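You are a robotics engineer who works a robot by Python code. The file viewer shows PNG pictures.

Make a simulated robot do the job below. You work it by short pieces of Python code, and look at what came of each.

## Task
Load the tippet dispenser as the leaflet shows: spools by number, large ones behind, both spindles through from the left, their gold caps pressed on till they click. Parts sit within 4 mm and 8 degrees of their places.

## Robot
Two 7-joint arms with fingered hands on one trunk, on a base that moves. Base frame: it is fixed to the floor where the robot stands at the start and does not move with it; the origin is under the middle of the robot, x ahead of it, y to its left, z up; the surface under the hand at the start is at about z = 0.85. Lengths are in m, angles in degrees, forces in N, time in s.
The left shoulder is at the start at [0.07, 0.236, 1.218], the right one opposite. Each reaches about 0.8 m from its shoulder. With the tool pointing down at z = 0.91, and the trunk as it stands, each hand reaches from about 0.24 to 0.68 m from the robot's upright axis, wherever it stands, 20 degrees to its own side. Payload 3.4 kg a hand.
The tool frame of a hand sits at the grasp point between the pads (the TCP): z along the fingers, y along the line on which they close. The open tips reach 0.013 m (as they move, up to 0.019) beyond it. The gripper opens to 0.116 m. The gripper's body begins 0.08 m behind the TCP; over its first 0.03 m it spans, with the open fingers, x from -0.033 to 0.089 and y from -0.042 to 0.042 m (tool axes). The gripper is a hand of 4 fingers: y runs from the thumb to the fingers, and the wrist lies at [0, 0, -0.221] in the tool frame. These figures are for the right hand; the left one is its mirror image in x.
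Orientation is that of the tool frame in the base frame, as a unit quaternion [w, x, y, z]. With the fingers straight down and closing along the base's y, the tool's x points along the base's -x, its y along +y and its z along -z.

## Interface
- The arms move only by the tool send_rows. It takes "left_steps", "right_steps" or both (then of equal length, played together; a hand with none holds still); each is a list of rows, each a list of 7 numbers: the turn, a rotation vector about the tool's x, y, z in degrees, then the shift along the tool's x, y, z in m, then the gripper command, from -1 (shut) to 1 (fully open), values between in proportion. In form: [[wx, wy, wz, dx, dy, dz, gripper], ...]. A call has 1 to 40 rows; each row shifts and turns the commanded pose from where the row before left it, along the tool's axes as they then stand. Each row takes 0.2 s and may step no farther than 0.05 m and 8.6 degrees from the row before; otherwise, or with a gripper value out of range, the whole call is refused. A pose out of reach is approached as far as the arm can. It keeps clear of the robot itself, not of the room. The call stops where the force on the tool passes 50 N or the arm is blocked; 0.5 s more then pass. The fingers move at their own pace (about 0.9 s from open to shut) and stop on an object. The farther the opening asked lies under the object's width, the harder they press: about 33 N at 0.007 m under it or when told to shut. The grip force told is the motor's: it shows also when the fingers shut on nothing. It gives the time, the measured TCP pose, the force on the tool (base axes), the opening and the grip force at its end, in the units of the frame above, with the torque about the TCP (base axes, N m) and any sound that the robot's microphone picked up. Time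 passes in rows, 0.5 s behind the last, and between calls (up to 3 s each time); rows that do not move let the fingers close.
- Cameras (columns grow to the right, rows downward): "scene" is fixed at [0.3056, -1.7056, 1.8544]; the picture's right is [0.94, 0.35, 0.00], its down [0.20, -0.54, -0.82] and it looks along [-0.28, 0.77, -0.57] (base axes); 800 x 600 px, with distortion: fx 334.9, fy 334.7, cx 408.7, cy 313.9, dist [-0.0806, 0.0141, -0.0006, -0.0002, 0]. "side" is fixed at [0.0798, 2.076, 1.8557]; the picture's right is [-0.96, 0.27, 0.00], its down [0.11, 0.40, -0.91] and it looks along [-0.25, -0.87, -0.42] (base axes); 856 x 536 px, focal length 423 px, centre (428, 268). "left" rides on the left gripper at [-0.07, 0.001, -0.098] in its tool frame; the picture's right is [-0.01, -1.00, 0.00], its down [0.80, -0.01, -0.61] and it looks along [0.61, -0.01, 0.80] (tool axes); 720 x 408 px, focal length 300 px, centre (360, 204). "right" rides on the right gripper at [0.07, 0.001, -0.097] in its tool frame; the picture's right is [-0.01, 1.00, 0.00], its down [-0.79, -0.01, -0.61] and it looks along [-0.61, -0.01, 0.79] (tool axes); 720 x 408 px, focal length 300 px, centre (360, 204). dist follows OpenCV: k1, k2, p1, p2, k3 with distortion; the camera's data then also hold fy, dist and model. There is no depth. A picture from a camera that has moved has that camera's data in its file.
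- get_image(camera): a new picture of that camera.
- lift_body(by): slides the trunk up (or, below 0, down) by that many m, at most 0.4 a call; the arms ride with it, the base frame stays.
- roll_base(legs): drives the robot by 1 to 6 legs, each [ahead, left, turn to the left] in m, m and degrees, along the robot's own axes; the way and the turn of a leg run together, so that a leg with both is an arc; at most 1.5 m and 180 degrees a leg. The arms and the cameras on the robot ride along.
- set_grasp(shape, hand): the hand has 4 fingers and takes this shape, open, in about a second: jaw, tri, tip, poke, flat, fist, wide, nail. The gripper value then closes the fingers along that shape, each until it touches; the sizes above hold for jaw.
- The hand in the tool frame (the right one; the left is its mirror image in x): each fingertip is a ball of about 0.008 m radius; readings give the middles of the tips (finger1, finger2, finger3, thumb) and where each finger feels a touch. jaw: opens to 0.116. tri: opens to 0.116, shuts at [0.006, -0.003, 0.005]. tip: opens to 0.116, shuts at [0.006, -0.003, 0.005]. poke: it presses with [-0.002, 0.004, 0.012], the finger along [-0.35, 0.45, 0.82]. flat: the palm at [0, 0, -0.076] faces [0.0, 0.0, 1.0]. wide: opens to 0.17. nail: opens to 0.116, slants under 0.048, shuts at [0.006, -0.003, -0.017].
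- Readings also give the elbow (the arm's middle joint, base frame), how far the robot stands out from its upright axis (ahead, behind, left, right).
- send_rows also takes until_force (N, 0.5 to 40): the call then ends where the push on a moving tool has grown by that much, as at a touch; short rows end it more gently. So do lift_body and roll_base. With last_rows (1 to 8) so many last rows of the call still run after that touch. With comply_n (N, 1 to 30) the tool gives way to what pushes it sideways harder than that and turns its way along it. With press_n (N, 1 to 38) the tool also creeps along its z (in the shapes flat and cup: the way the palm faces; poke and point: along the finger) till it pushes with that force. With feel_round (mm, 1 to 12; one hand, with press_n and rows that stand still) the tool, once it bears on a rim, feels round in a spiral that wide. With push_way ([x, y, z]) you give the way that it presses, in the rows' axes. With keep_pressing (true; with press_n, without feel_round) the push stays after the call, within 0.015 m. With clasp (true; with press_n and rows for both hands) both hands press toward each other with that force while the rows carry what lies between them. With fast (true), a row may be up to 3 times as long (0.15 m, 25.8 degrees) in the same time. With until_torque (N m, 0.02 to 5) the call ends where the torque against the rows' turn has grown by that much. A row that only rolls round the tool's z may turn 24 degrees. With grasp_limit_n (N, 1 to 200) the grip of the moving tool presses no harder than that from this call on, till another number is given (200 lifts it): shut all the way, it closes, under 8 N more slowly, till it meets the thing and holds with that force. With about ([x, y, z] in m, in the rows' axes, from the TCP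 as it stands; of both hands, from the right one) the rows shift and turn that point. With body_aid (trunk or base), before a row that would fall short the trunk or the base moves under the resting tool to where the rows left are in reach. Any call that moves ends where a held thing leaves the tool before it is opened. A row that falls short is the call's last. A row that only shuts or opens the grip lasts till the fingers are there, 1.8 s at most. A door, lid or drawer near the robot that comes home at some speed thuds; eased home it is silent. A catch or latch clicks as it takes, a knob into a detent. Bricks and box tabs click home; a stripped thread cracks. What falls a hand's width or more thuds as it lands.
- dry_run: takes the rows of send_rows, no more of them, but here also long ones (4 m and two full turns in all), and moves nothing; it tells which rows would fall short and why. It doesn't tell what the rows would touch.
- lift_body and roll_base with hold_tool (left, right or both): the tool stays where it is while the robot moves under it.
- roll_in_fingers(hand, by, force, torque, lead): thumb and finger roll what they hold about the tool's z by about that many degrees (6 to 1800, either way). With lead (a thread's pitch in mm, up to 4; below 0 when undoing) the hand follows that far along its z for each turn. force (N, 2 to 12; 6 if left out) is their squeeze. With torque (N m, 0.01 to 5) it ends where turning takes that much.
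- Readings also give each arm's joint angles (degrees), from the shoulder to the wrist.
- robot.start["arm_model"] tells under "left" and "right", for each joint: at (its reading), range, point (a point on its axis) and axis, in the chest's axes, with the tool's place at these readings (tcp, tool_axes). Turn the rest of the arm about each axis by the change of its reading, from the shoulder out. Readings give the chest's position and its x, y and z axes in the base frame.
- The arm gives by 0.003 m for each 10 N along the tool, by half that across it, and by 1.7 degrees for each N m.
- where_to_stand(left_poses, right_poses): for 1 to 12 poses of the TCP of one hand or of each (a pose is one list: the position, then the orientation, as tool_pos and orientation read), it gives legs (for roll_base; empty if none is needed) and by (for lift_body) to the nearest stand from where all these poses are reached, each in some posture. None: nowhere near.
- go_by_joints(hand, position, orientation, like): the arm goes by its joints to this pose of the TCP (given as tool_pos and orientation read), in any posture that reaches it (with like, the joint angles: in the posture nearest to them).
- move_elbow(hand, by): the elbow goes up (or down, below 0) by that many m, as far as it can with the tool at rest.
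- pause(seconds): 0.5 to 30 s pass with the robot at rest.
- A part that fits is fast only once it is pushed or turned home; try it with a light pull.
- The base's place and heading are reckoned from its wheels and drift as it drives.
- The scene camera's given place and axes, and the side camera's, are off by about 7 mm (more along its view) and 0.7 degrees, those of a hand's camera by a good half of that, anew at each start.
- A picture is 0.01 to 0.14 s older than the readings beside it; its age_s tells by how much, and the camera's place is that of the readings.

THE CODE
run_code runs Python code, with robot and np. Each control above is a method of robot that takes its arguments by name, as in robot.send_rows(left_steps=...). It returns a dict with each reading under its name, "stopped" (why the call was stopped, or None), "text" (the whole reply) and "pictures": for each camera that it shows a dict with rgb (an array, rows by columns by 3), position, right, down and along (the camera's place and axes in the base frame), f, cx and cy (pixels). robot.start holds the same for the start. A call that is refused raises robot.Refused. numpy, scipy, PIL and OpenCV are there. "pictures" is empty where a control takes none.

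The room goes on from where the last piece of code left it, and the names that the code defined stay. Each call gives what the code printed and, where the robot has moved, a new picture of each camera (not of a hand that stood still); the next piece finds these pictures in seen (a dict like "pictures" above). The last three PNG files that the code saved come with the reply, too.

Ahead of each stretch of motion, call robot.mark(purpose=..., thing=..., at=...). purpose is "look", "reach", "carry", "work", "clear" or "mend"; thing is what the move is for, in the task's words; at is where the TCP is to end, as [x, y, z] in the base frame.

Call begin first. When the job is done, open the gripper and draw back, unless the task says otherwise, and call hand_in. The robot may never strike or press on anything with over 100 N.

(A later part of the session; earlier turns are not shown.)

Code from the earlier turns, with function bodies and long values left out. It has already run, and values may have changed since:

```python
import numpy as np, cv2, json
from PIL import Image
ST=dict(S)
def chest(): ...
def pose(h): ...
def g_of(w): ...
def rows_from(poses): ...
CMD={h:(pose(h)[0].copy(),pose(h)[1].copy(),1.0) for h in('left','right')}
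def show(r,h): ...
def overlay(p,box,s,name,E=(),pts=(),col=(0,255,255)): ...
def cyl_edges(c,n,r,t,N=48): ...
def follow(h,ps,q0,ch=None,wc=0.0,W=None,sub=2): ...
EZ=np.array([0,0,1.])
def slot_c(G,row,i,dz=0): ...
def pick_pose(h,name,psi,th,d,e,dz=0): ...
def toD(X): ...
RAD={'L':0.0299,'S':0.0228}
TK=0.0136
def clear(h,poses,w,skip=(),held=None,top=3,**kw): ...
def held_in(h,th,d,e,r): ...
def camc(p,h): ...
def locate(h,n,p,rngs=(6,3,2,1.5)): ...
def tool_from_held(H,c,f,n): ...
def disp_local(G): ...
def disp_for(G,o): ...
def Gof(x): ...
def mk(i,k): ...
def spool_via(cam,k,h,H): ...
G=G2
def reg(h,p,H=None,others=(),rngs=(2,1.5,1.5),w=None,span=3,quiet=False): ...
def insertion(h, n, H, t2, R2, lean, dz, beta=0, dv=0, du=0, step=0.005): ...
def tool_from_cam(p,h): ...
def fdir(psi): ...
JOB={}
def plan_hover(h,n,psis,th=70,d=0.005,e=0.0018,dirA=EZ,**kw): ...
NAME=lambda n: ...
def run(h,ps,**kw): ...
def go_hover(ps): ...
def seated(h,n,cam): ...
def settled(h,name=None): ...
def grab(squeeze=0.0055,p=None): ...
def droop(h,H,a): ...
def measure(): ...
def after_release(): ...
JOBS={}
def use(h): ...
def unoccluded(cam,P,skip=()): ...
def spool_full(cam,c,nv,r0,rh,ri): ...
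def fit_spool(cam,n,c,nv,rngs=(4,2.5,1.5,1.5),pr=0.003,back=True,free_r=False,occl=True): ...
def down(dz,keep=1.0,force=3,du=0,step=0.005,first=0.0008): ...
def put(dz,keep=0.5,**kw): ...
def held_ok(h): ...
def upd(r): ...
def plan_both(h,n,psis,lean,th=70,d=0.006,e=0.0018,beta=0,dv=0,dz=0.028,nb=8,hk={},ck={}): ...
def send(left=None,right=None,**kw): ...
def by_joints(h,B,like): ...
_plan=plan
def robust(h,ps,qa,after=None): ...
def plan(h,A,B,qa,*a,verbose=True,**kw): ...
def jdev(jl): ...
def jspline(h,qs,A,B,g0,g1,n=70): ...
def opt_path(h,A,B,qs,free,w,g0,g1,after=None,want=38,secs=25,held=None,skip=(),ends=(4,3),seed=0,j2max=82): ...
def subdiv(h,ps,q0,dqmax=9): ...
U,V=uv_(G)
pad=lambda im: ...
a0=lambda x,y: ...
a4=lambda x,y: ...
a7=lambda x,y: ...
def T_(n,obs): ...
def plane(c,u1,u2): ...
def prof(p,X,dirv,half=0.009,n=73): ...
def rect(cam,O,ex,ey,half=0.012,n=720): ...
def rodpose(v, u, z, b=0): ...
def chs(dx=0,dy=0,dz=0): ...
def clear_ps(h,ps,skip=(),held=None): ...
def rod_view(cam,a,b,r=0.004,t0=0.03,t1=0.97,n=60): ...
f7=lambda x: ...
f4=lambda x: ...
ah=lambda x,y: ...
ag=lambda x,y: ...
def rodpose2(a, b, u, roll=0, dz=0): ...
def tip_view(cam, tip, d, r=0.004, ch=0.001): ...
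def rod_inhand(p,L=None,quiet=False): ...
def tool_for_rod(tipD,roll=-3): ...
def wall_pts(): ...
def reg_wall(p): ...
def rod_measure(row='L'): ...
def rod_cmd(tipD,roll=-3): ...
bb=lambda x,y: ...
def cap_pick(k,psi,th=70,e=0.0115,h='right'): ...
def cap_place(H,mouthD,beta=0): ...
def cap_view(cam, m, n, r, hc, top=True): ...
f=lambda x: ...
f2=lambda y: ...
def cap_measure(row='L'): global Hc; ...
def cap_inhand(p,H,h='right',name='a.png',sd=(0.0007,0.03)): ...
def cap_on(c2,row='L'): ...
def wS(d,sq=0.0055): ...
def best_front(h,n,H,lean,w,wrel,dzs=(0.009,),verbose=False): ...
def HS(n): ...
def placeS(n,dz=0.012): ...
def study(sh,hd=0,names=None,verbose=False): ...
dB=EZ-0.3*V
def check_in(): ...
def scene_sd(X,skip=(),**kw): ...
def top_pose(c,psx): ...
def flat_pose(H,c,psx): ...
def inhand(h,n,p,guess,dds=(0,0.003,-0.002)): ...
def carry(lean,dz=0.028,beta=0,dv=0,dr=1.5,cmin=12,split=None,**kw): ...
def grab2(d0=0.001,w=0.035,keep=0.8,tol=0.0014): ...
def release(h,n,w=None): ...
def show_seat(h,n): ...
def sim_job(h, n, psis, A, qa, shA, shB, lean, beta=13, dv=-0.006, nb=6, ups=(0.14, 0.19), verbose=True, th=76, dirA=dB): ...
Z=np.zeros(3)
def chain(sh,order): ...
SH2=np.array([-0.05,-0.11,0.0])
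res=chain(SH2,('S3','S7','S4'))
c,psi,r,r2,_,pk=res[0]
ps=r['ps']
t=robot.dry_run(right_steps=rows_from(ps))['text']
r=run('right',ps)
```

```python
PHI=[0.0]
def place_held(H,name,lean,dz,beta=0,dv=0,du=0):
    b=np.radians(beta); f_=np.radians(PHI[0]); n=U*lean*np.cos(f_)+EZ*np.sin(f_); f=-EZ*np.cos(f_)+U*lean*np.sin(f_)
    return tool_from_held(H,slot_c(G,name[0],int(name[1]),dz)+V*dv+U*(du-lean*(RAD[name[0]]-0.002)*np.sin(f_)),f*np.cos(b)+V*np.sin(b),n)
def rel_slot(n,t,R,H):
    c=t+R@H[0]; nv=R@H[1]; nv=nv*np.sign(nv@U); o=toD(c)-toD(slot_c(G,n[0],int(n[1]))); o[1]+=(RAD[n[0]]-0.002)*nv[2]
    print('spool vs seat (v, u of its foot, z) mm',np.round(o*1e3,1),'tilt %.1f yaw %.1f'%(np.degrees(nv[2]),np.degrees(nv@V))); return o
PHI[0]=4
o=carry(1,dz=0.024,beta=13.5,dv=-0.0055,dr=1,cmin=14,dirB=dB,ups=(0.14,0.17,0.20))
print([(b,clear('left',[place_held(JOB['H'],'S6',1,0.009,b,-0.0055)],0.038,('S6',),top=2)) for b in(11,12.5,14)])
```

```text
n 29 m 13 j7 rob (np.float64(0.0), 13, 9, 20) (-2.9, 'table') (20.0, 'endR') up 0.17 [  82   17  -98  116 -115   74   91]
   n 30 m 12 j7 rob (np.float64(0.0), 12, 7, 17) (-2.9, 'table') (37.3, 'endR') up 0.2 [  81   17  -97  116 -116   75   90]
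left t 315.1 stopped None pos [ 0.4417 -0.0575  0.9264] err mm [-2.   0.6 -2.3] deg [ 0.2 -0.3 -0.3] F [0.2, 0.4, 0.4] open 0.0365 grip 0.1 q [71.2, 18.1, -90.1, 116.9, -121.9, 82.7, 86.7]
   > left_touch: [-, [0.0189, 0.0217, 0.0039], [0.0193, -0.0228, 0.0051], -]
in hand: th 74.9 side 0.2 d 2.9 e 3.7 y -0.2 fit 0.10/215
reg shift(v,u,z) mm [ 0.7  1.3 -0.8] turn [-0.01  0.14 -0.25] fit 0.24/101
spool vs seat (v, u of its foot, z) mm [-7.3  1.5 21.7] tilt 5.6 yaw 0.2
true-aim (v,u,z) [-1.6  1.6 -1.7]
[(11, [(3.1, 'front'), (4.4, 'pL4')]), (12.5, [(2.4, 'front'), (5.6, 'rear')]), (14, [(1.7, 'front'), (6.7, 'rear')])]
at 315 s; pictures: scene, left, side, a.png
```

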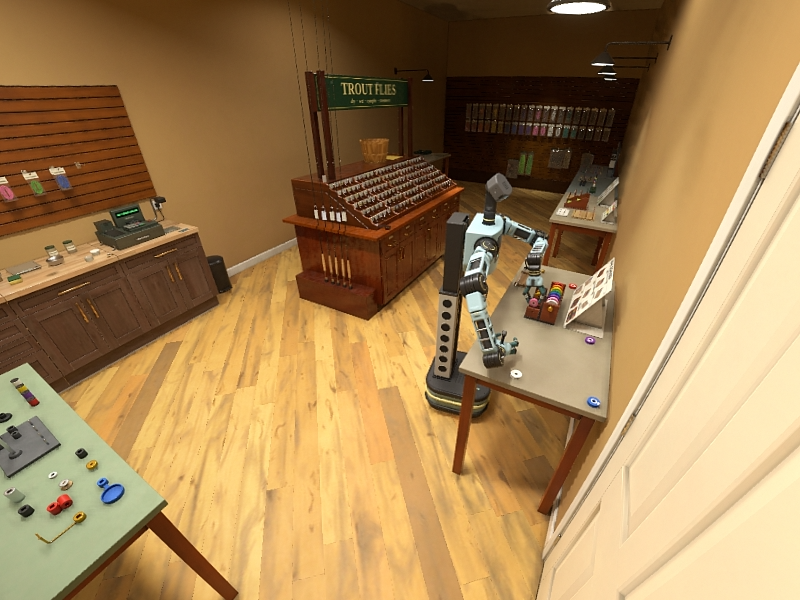

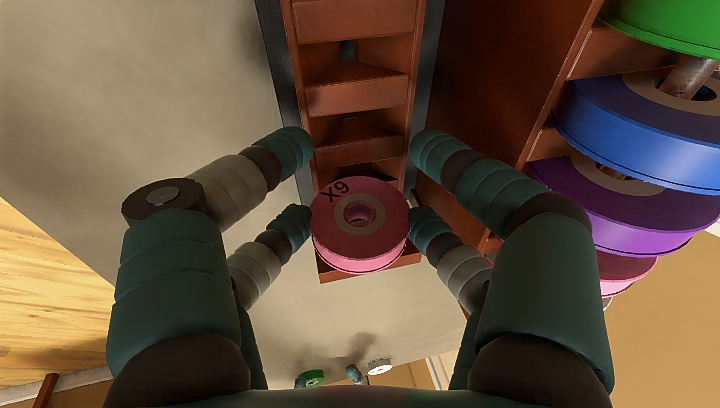

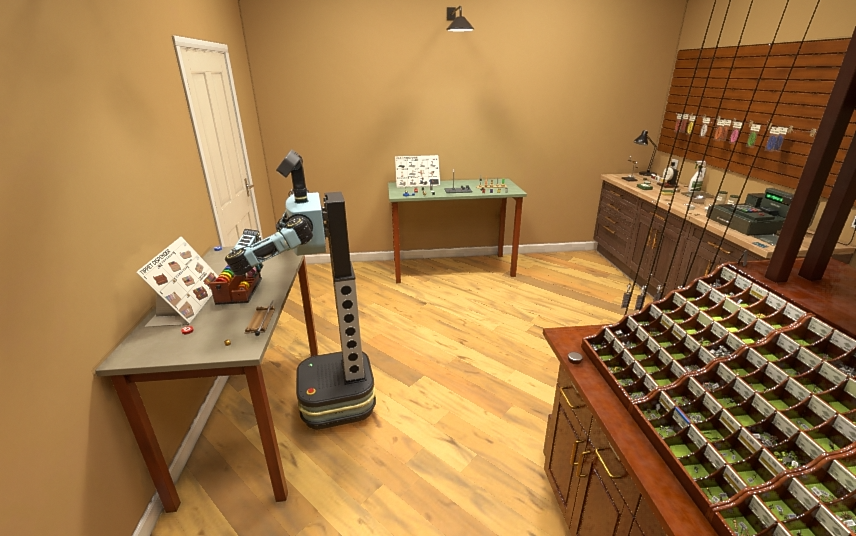

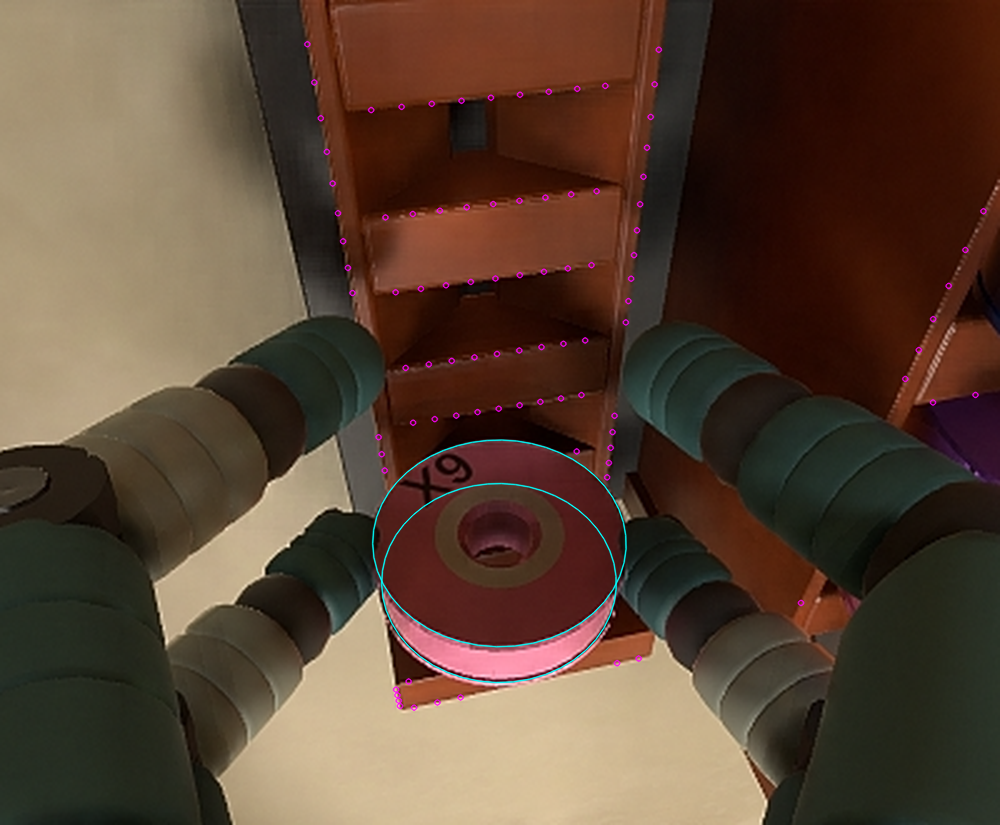

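```python
def after_release(): show_seat(JOB['h'],JOB['n'])
PHI[0]=5; JOB.update(beta=12.5,dv=-0.0055); ok=put(0.0095,keep=0.9,step=0.004)
```

```text
clear [(4.3, 'front'), (5.9, 'rear'), (6.6, 'pL4')] shift [  1.6  -1.2 -12.5]
left t 316.4 stopped None pos [ 0.444  -0.0593  0.9162] err mm [-1.   0.3 -0.1] deg [ 0.1 -0.6  0. ] F [-0.4, 0.5, -0.9] open 0.0365 grip 0.0 q [70.1, 17.9, -90.6, 115.1, -122.2, 81.3, 86.1]
   > left_touch: [-, [0.0187, 0.0217, 0.0053], [0.019, -0.0222, 0.0047], -]
reg shift(v,u,z) mm [-0.3  1.5 -0.5] turn [ 0.14  0.15 -0.02] fit 0.16/111
spool vs seat (v, u of its foot, z) mm [-4.8 -0.1 11.1] tilt 5.4 yaw -0.4
slip in fingers (v,u,z) mm [ 0.1 -0.   0.1] 0.19 73
left t 318.7 stopped None pos [ 0.4437 -0.0594  0.916 ] err mm [-1.3  0.2 -0.3] deg [ 0.1 -0.6  0. ] F [-0.2, -1.2, 0.5] open 0.0557 grip 0.0 q [70.1, 17.9, -90.6, 115.1, -122.3, 81.3, 86.1]
at 319 s; pictures: scene, left, side, a.png, b.png
```

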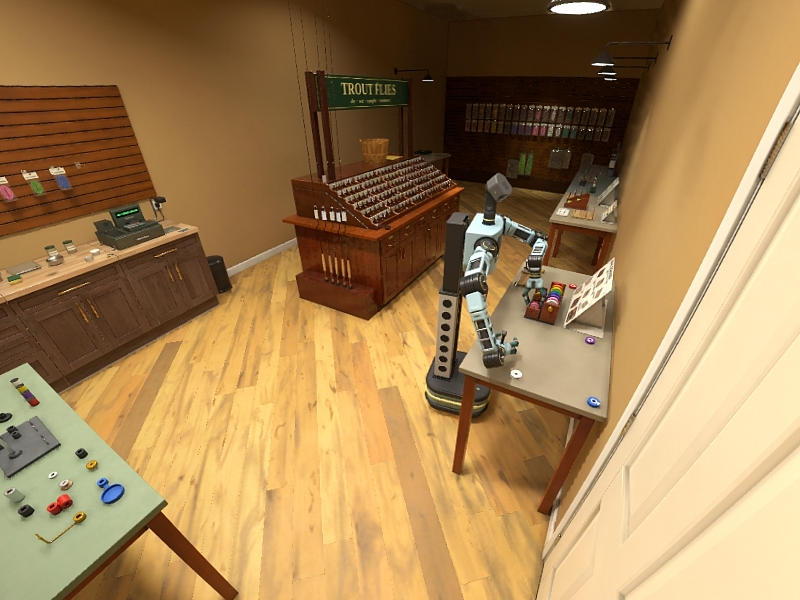

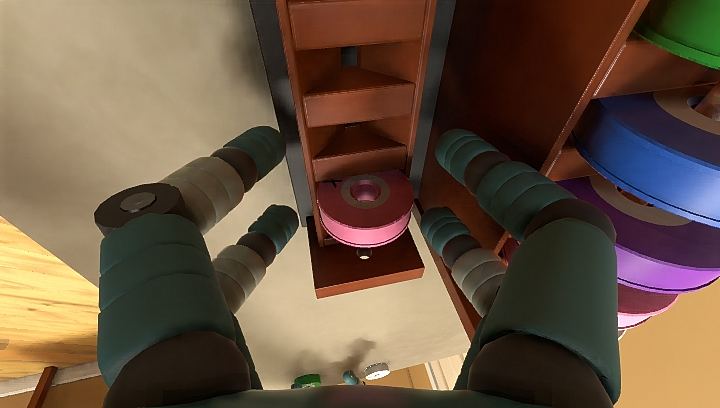

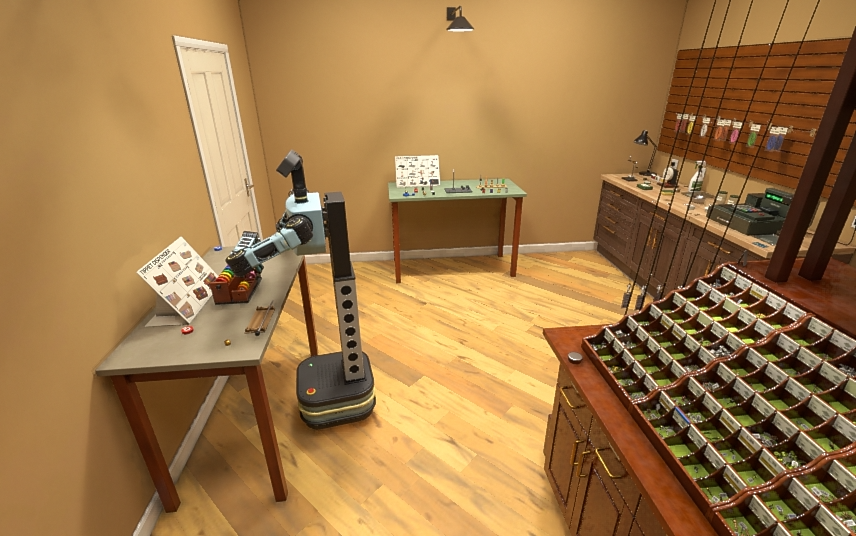

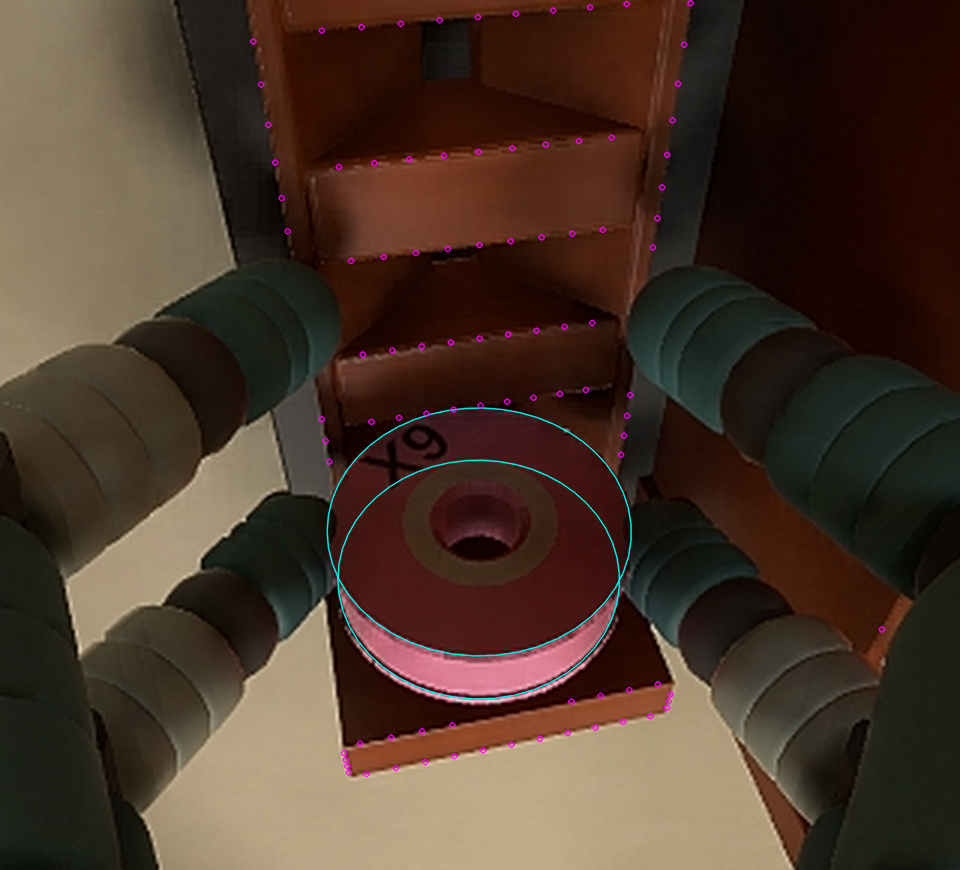

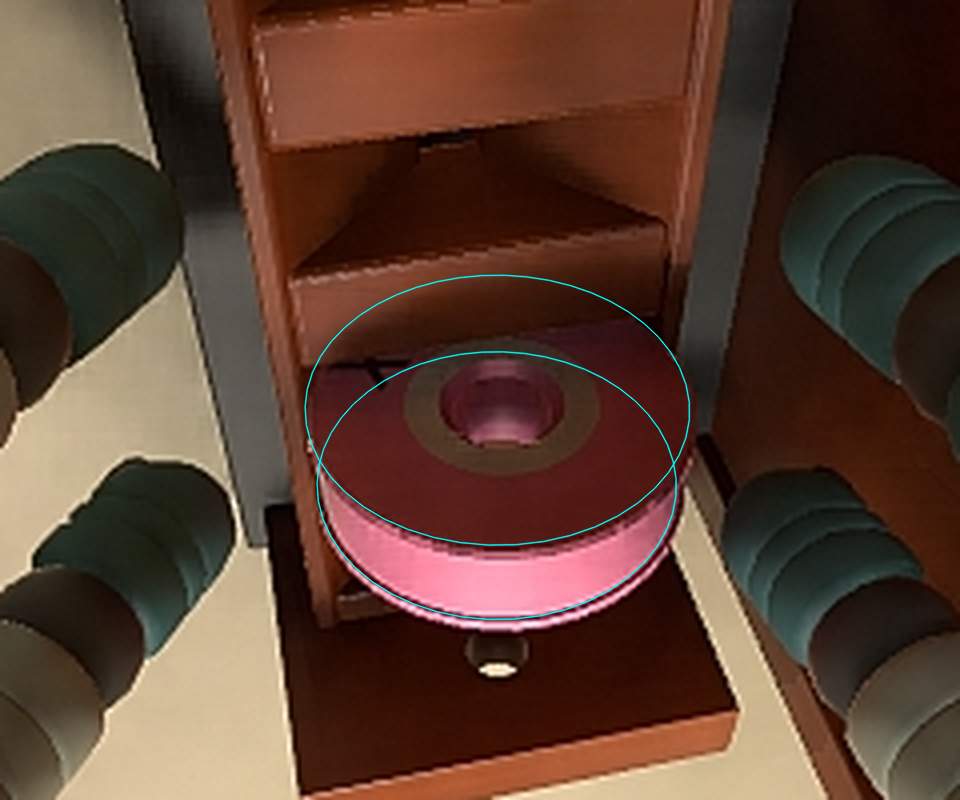

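```python
PHI[0]=0
def sim_job(h,n,psis,A,qa,shA,shB,lean,beta=13,dv=-0.006,nb=6,ups=(0.14,0.19),verbose=True,th=76,dirA=dB,dirS=EZ,cmin=8,cmin2=12):
    c0,C0_=chest(); chA=(c0+shA,C0_); chB=(c0+shB,C0_); s=np.array(shB,float)-shA; out=[]
    H=held_in(h,th+1,0.003,0.0015,RAD['S']); B=place_held(H,n,lean,0.024,beta,dv); B2=place_held(H,n,lean,0.009,beta,dv); g=g_of(0.058)
    for psi in psis:
        pk=pick_pose(h,n,psi,th,0.002,0.002); hov=(pk[0]+[0,0,0.028]-0.006*fdir(psi)-s,pk[1]); seen_=[]; c=[x for x in clear(h,[pk],0.058,(n,),top=2) if x[1]!='table'][0]
        rr=_plan(h,A,hov,qa,A[2],g,0.058,ch=chA,after=(pk[0]-s,pk[1]),verbose=False,nb=nb,cmin=cmin,ups=ups,dirA=dirA,dirB=dirS,ts=((0.13,0.92),))
        for r in rr:
            if any(np.linalg.norm(r['qend']-q)<40 for q in seen_): continue
            seen_.append(r['qend'])
            r2=_plan(h,pk,B,r['qend'],0,0,0.04,ch=chB,skip=(n,),held=H,after=B2,verbose=False,nb=3,cmin=cmin2,dirA=dirS,dirB=dB,ups=ups)
            if r2:
                o=follow(h,r['ps'],qa,chA,wc=0.05); o2=follow(h,r2[0]['ps'],r['qend'],chB,wc=0.05); j2=max(x[0][1] for x in o+o2)
                out.append((r['cost']+r2[0]['cost']+max(0,j2-85)*0.5+max(0,14-c[0]),psi,r,r2[0],(B2[0],B2[1],g),pk))
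                if verbose: print('  ',n,'psi',psi,c,'go',r['n'],'m %.0f j%d'%(r['m'],r['j']),r['clm'],np.round(r['qend']).astype(int),'carry',r2[0]['n'],'m %.0f j%d'%(r2[0]['m'],r2[0]['j']),np.round(r2[0]['qend']).astype(int),'j2 %.0f'%j2)
            elif verbose: print('  ',n,'psi',psi,'go',r['n'],np.round(r['qend']).astype(int),'no carry')
    return sorted(out,key=lambda x:x[0])
o0=sim_job('left','S0',(-15,-25,-35),CMD['left'],ST['left_joint angles'],Z,SH2,1,beta=17,dv=-0.004,dirS=EZ+0.4*U-0.5*V,cmin2=6)
```

```text
S0 psi -15 (7.3, 'leaflet') go 36 m 22 j4 (14.8, 'endR') [ 34  60 -63  64  37  22 124] carry 35 m 20 j4 [  53   73  -69  121 -106   61   35] j2 81
   S0 psi -25 (12.1, 'leaflet') go 35 m 22 j4 (17.3, 'pL0') [ 41  57 -69  50  16  36 144] carry 35 m 20 j4 [  59   74  -76  121 -105   60   36] j2 80
   S0 psi -25 go 23 [  21   32    6   50  -71   49 -170] no carry
   S0 psi -35 go 35 [ 50  45 -75  22   5  59 152] no carry
at 319 s; pictures: none, as the robot has not moved
```

```python
c,psi,r,r2,_,pk=[o for o in o0 if o[1]==-25][0]; ps=r['ps']; print(clear_ps('left',ps[1:]),clear_ps('left',ps[4:-3]),np.round(robust('left',ps,ST['left_joint angles']),3))
sw=clear('left',[(ps[-1][0]+SH2*s,ps[-1][1]) for s in np.linspace(0,1,14)],0.058,top=4); print('sweep',sw)
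t=robot.dry_run(left_steps=rows_from(ps))['text']; assert 'every row is in reach' in t,t; assert sw[0][0]>9
JOBS['left']=dict(h='left',n='S0',psi=psi,th=76,d=0.002,e=0.002,pk=pk)
robot.mark(purpose='reach',thing=NAME('S0'),at=pk[0].tolist()); r=run('left',ps); print([l for l in r['text'].split('\n') if 'robot x' in l or 'chest pos' in l])
```

```text
(7.5, 'rear', 0) (17.5, 'pL0', 5) [ 0.    20.571  7.66  25.424]
sweep [(15.2, 'S0'), (27.0, 'table'), (28.2, 'leaflet'), (30.9, 'capL')]
left t 326.2 stopped None pos [0.7168 0.4299 0.909 ] err mm [ 0.6 -0.9  2. ] deg [-0.  -0.3 -0.2] F [-0.3, -0.1, -0.5] open 0.0566 grip 0.1 q [34.3, 61.5, -56.4, 59.7, 5.4, 32.3, 150.7]
['robot x, y, heading: [0.088, -0.0015, -0.1]', 'chest position: [0.0907, -0.0002, 1.2207]']
at 326 s; pictures: scene, left, side
```

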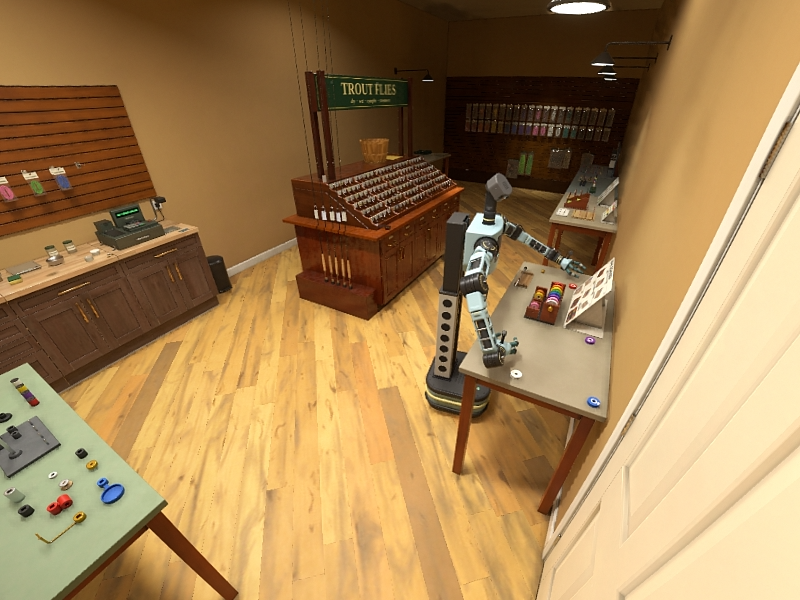

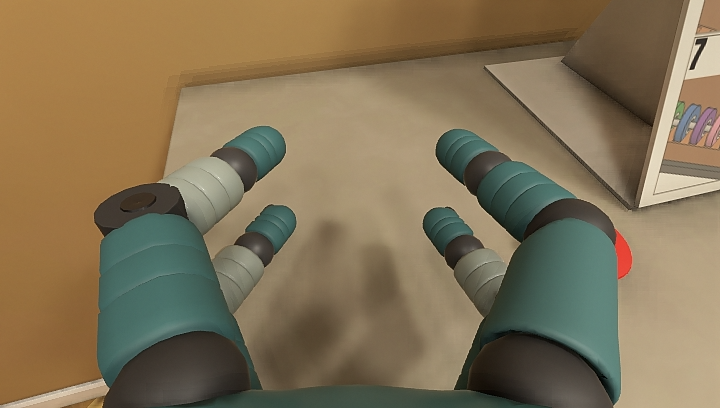

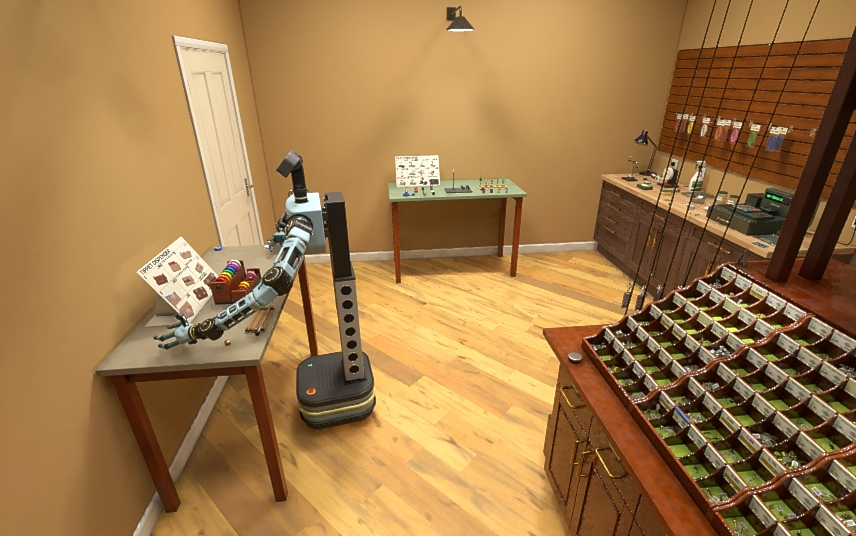

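```python
def drive(legs,**kw):
    old={h:(pose(h),CMD[h]) for h in('left','right')}; r=upd(robot.roll_base(legs=legs,**kw))
    for h,((p0,R0),(pc,Rc,g)) in old.items():
        p1,R1=pose(h); dR=R1@R0.T; CMD[h]=(p1+dR@(pc-p0),dR@Rc,g); show(r,h)
    print([l for l in r['text'].split('\n') if 'robot x' in l or 'chest pos' in l]); return r
robot.mark(purpose='reach',thing=NAME('S3'),at=JOBS['right']['pk'][0].tolist()); r=drive([[float(SH2[0]),float(SH2[1]),0]])
ims=[]
for h in('right','left'):
    n=JOBS[h]['n']; p=settled(h,'hov'+h); x=locate(h,n,p,rngs=(10,6,3,2,1.5)); ims.append(overlay(camc(p,h),(200,100,520,330),2.2,None,cyl_edges(x[:3]-[0,0,TK/2],EZ,RAD['S'],TK)))
Image.fromarray(np.hstack(ims)).save('a.png')
```

```text
left t 327.9 stopped None pos [0.6663 0.3214 0.9103] err mm [ 0.6 -0.9  1.9] deg [-0.  -0.3 -0.2] F [-0.2, -0.1, 0.2] open 0.0566 grip 0.2 q [34.2, 61.6, -56.4, 59.9, 5.4, 32.2, 150.6]
right t 327.9 stopped None pos [ 0.2798 -0.5468  0.9069] err mm [ 2.2 -1.5  0.8] deg [-0.   0.2  0.2] F [0.4, -0.3, -0.9] open 0.0567 grip 0.1 q [68.5, 92.3, -129.1, 70.2, 0.0, 94.5, 120.5]
['robot x, y, heading: [0.0422, -0.1086, -0.1]', 'chest position: [0.0402, -0.1091, 1.2213]']
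locate S3 [ 0.2807 -0.5375  0.8632  0.0073] was [ 0.2803 -0.5365] 0.1 118
locate S0 [0.6735 0.3178 0.8624 0.0116] was [0.6737 0.3173] 0.12 117
at 328 s; pictures: scene, right, left, side, a.png
```

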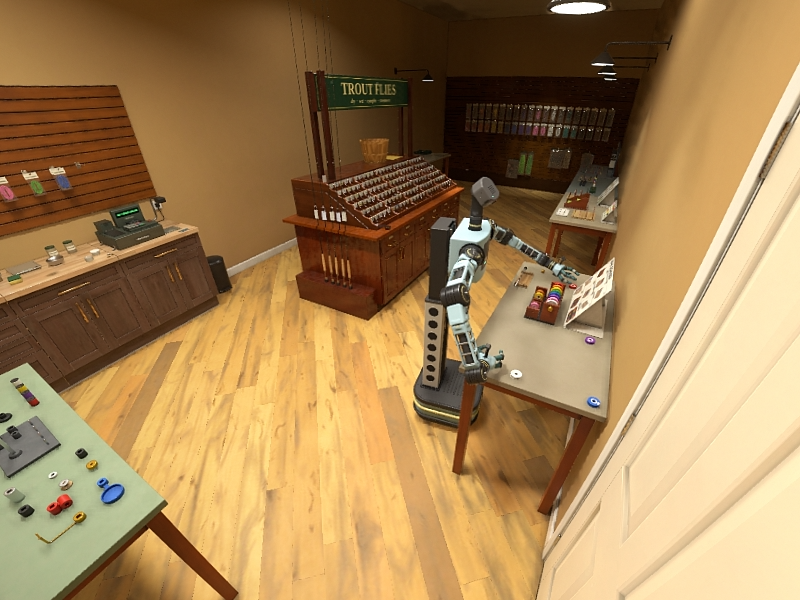

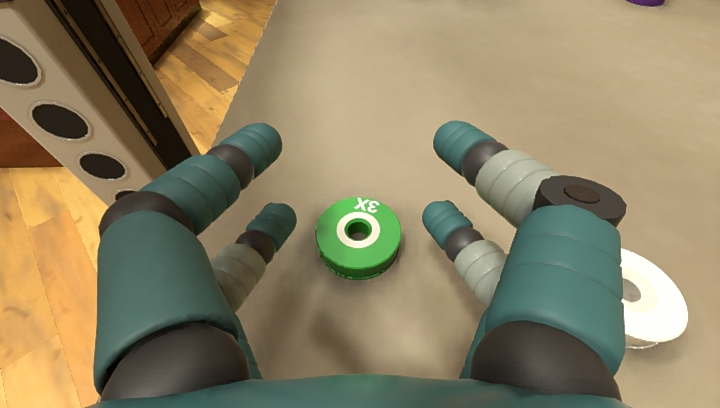

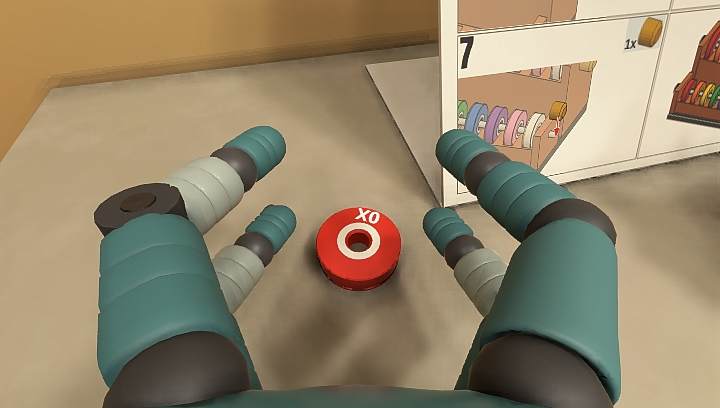

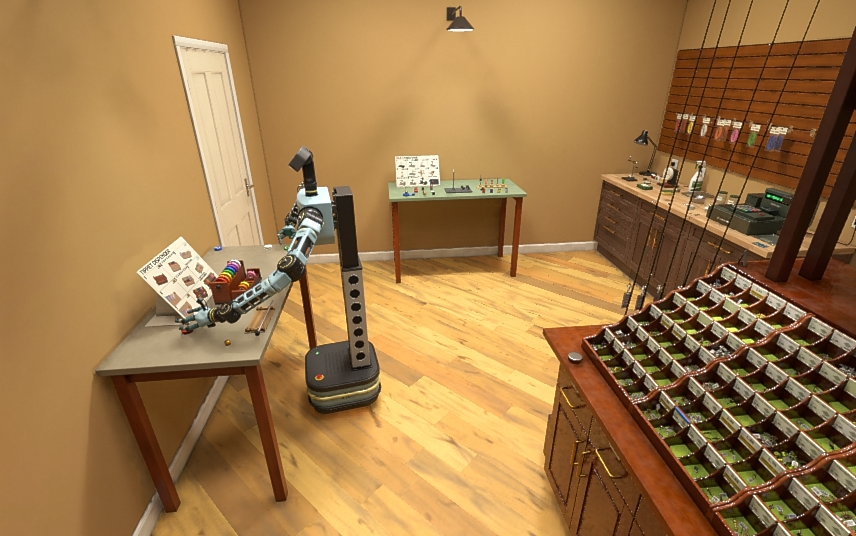

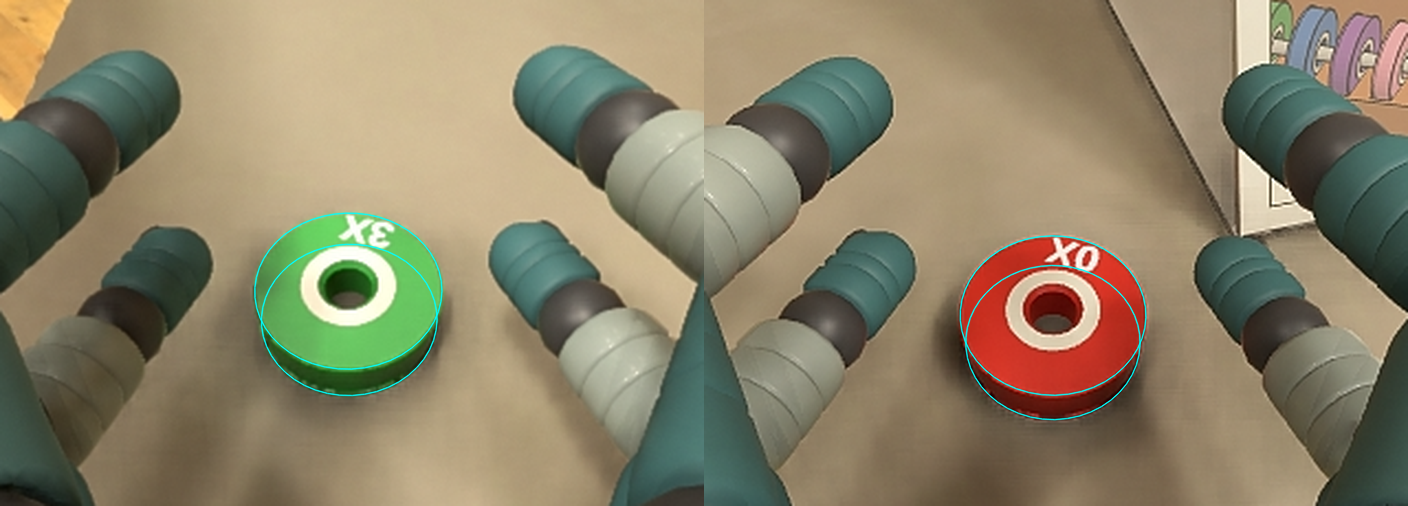

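```python
use('right'); grab2(d0=0.0016,w=0.035); print(held_ok('right'))
```

```text
locate S3 [ 0.2808 -0.5375  0.8631  0.0117] was [ 0.2803 -0.5365] 0.09 118
hover true-aim mm [ 1.8 -2.7  0.9]
right t 328.9 stopped None pos [ 0.2841 -0.5365  0.878 ] err mm [ 4.9 -0.   0.3] deg [0.1 0.2 0.3] F [0.3, -0.3, -1.1] open 0.0567 grip 0.1 q [63.7, 85.6, -132.2, 66.2, 6.5, 93.8, 114.7]
in hand: th 77.1 side -0.1 d 0.0 e 2.2 y -1.8 fit 0.11/225
nudge [-0.2 -1.4  0. ]
right t 330.4 stopped None pos [ 0.2817 -0.5387  0.8794] err mm [ 2.8 -0.9  1.7] deg [-0.   0.1  0.2] F [-0.1, 0.1, 0.2] open 0.0348 grip 0.1 q [63.6, 85.6, -132.2, 66.0, 6.5, 93.9, 114.6]
   > right_touch: [-, [-0.0188, 0.0227, 0.005], [-0.0191, -0.0218, 0.0052], -]
[[0.019, 0.024, 0.004], [-0.0188, 0.0292, 0.0046], [-0.0191, -0.0292, 0.0052], [0.0193, -0.0252, 0.0049]]
in hand: th 76.8 side 0.0 d 2.3 e 1.9 y 0.5 fit 0.12/225
True
at 331 s; pictures: scene, right, side, a.png
```

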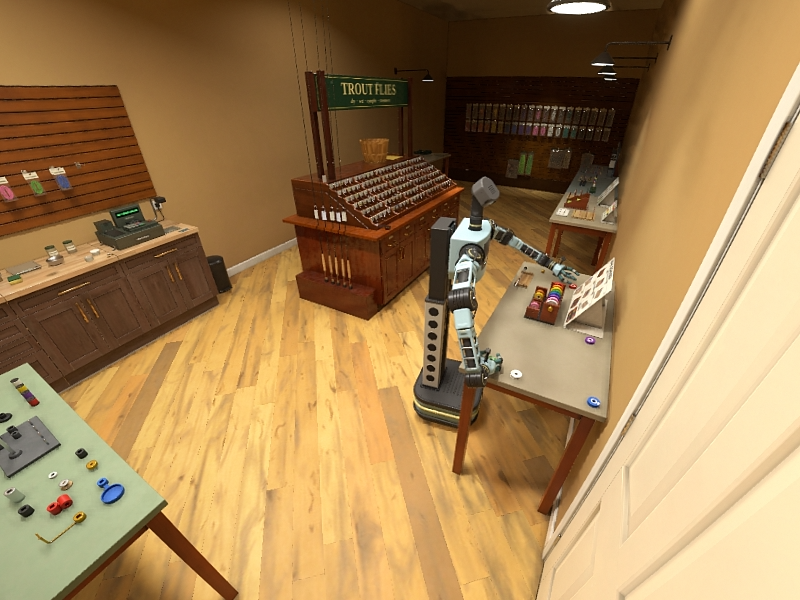

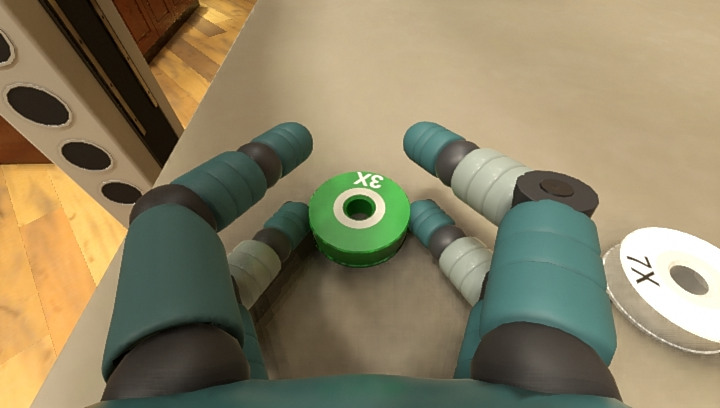

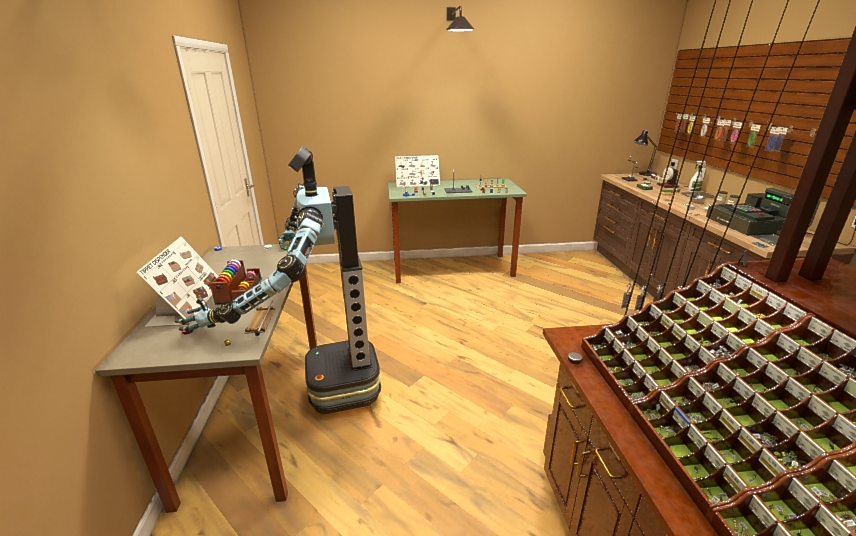

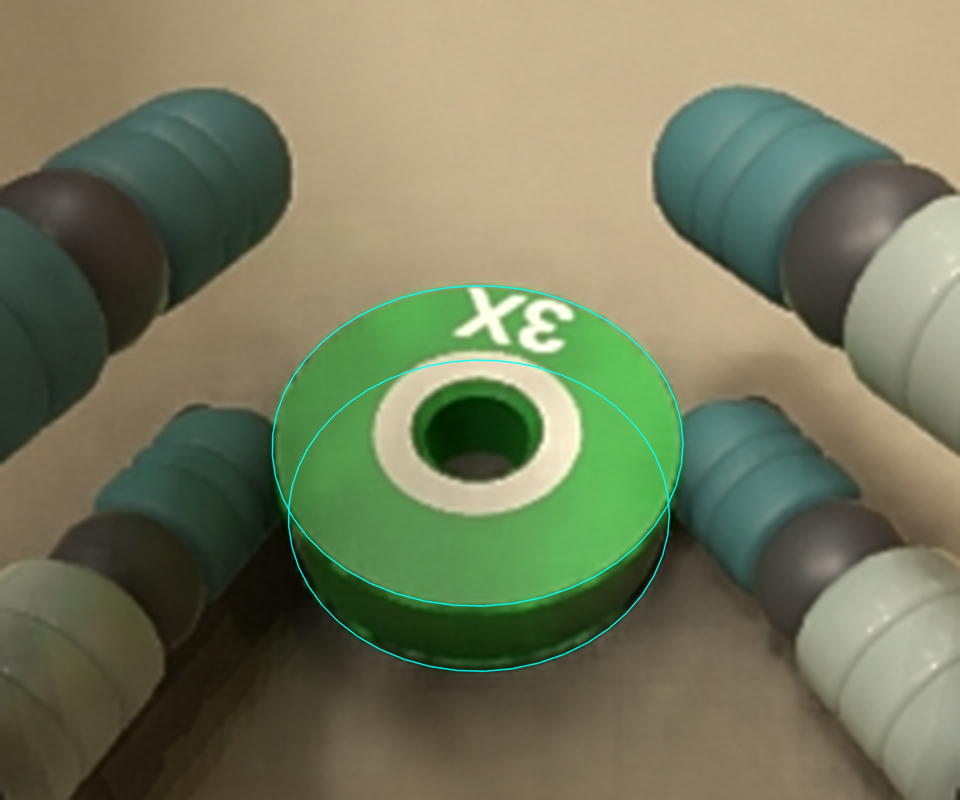

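```python
PHI[0]=4
o=carry(-1,dz=0.024,beta=13.5,dv=-0.007,dr=0.5,cmin=14,dirB=dB,ups=(0.13,0.16,0.19))
print([(b,clear('right',[place_held(JOB['H'],'S3',-1,0.009,b,-0.0055)],0.038,('S3',),top=2)) for b in(11,12.5,14)])
```

```text
n 29 m 17 j3 rob (np.float64(0.0), 14, 8, 7) (-2.3, 'table') (42.1, 'pS6') up 0.13 [  92    3 -106   96 -105   69  106]
   n 29 m 17 j3 rob (np.float64(0.0), 14, 8, 7) (-2.3, 'table') (42.5, 'pS6') up 0.13 [  93    3 -106   96 -105   69  106]
right t 337.8 stopped None pos [ 0.4529 -0.0107  0.9287] err mm [ 1.7 -1.2 -0.4] deg [-0.2 -0.   0.1] F [-0.3, 0.5, -0.1] open 0.0347 grip 0.0 q [92.7, 2.8, -105.6, 96.6, -105.0, 69.3, 105.8]
   > right_touch: [-, [-0.0186, 0.0214, 0.0054], [-0.0191, -0.0211, 0.0054], -]
in hand: th 76.1 side -0.1 d 2.2 e 2.7 y 0.5 fit 0.10/218
reg shift(v,u,z) mm [ 2.3  0.4 -0.7] turn [ 0.07  0.01 -0.02] fit 0.22/128
spool vs seat (v, u of its foot, z) mm [-3.4 -1.2 22.8] tilt -5.4 yaw 0.1
true-aim (v,u,z) [ 3.6 -1.4 -1.1]
[(11, [(3.1, 'front'), (4.1, 'rear')]), (12.5, [(2.4, 'front'), (5.2, 'rear')]), (14, [(1.7, 'front'), (6.4, 'rear')])]
at 338 s; pictures: scene, right, side, a.png
```

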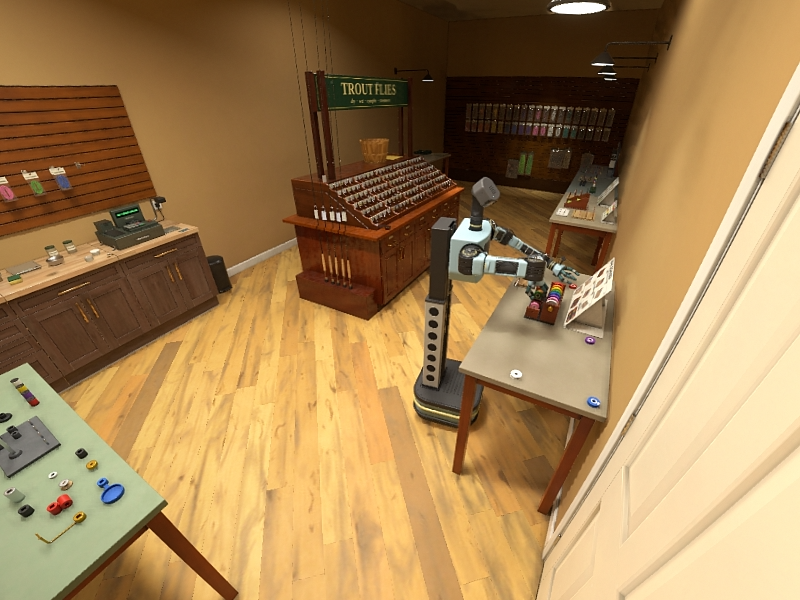

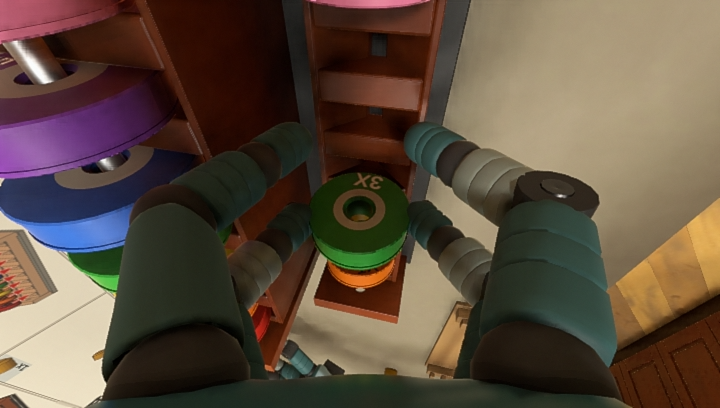

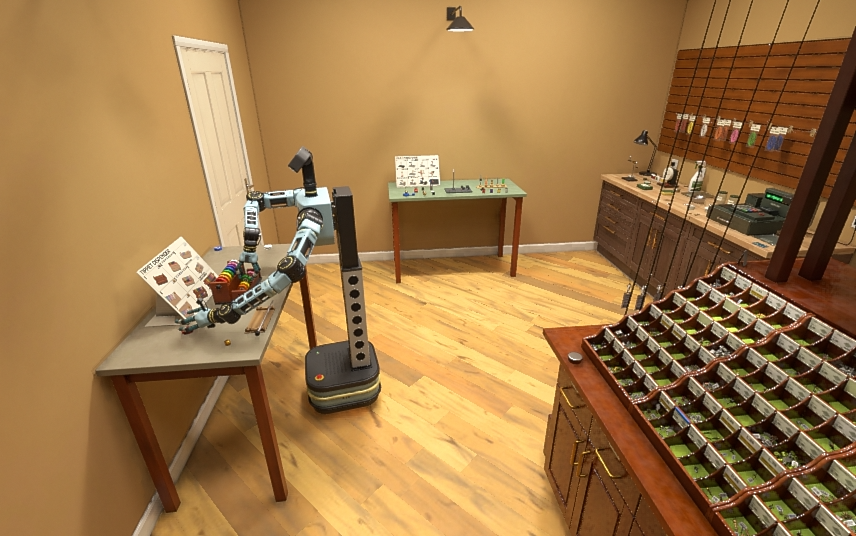

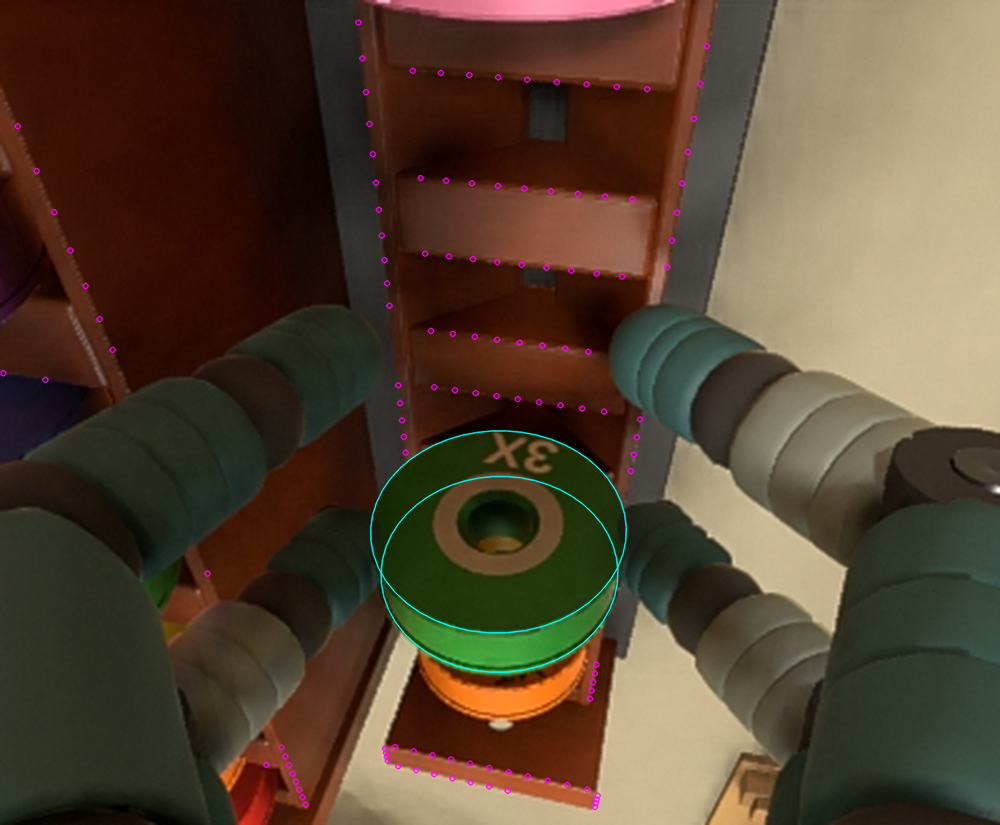

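```python
PHI[0]=5; JOB.update(beta=12.5,dv=-0.0055); ok=put(0.009,keep=1.0,step=0.004,du=0.0003)
```

```text
clear [(5.2, 'front'), (9.8, 'rear'), (10.3, 'pL4')] shift [ -2.    1.3 -14. ]
right t 339.3 stopped None pos [ 0.4522 -0.0087  0.9151] err mm [ 2.8 -0.8 -0. ] deg [-0.1  0.1  0.1] F [0.4, 0.2, -0.6] open 0.0348 grip 0.0 q [91.0, 2.6, -106.5, 95.7, -105.9, 67.8, 105.8]
   > right_touch: [-, [-0.0193, 0.0223, 0.005], [-0.0186, -0.0224, 0.0055], -]
reg shift(v,u,z) mm [ 2.1  0.8 -0.4] turn [ 0.06  0.03 -0.1 ] fit 0.22/100
spool vs seat (v, u of its foot, z) mm [-5.9  1.1  9.3] tilt -5.0 yaw 0.1
slip in fingers (v,u,z) mm [ 0.1 -0.   0. ] 0.14 110
right t 341.9 stopped None pos [ 0.4522 -0.0089  0.9152] err mm [ 2.8 -1.   0.1] deg [-0.1  0.1  0.1] F [0.3, -0.9, -0.9] open 0.0566 grip 0.0 q [91.0, 2.6, -106.5, 95.7, -105.9, 67.8, 105.8]
at 342 s; pictures: scene, right, side, a.png, b.png
```

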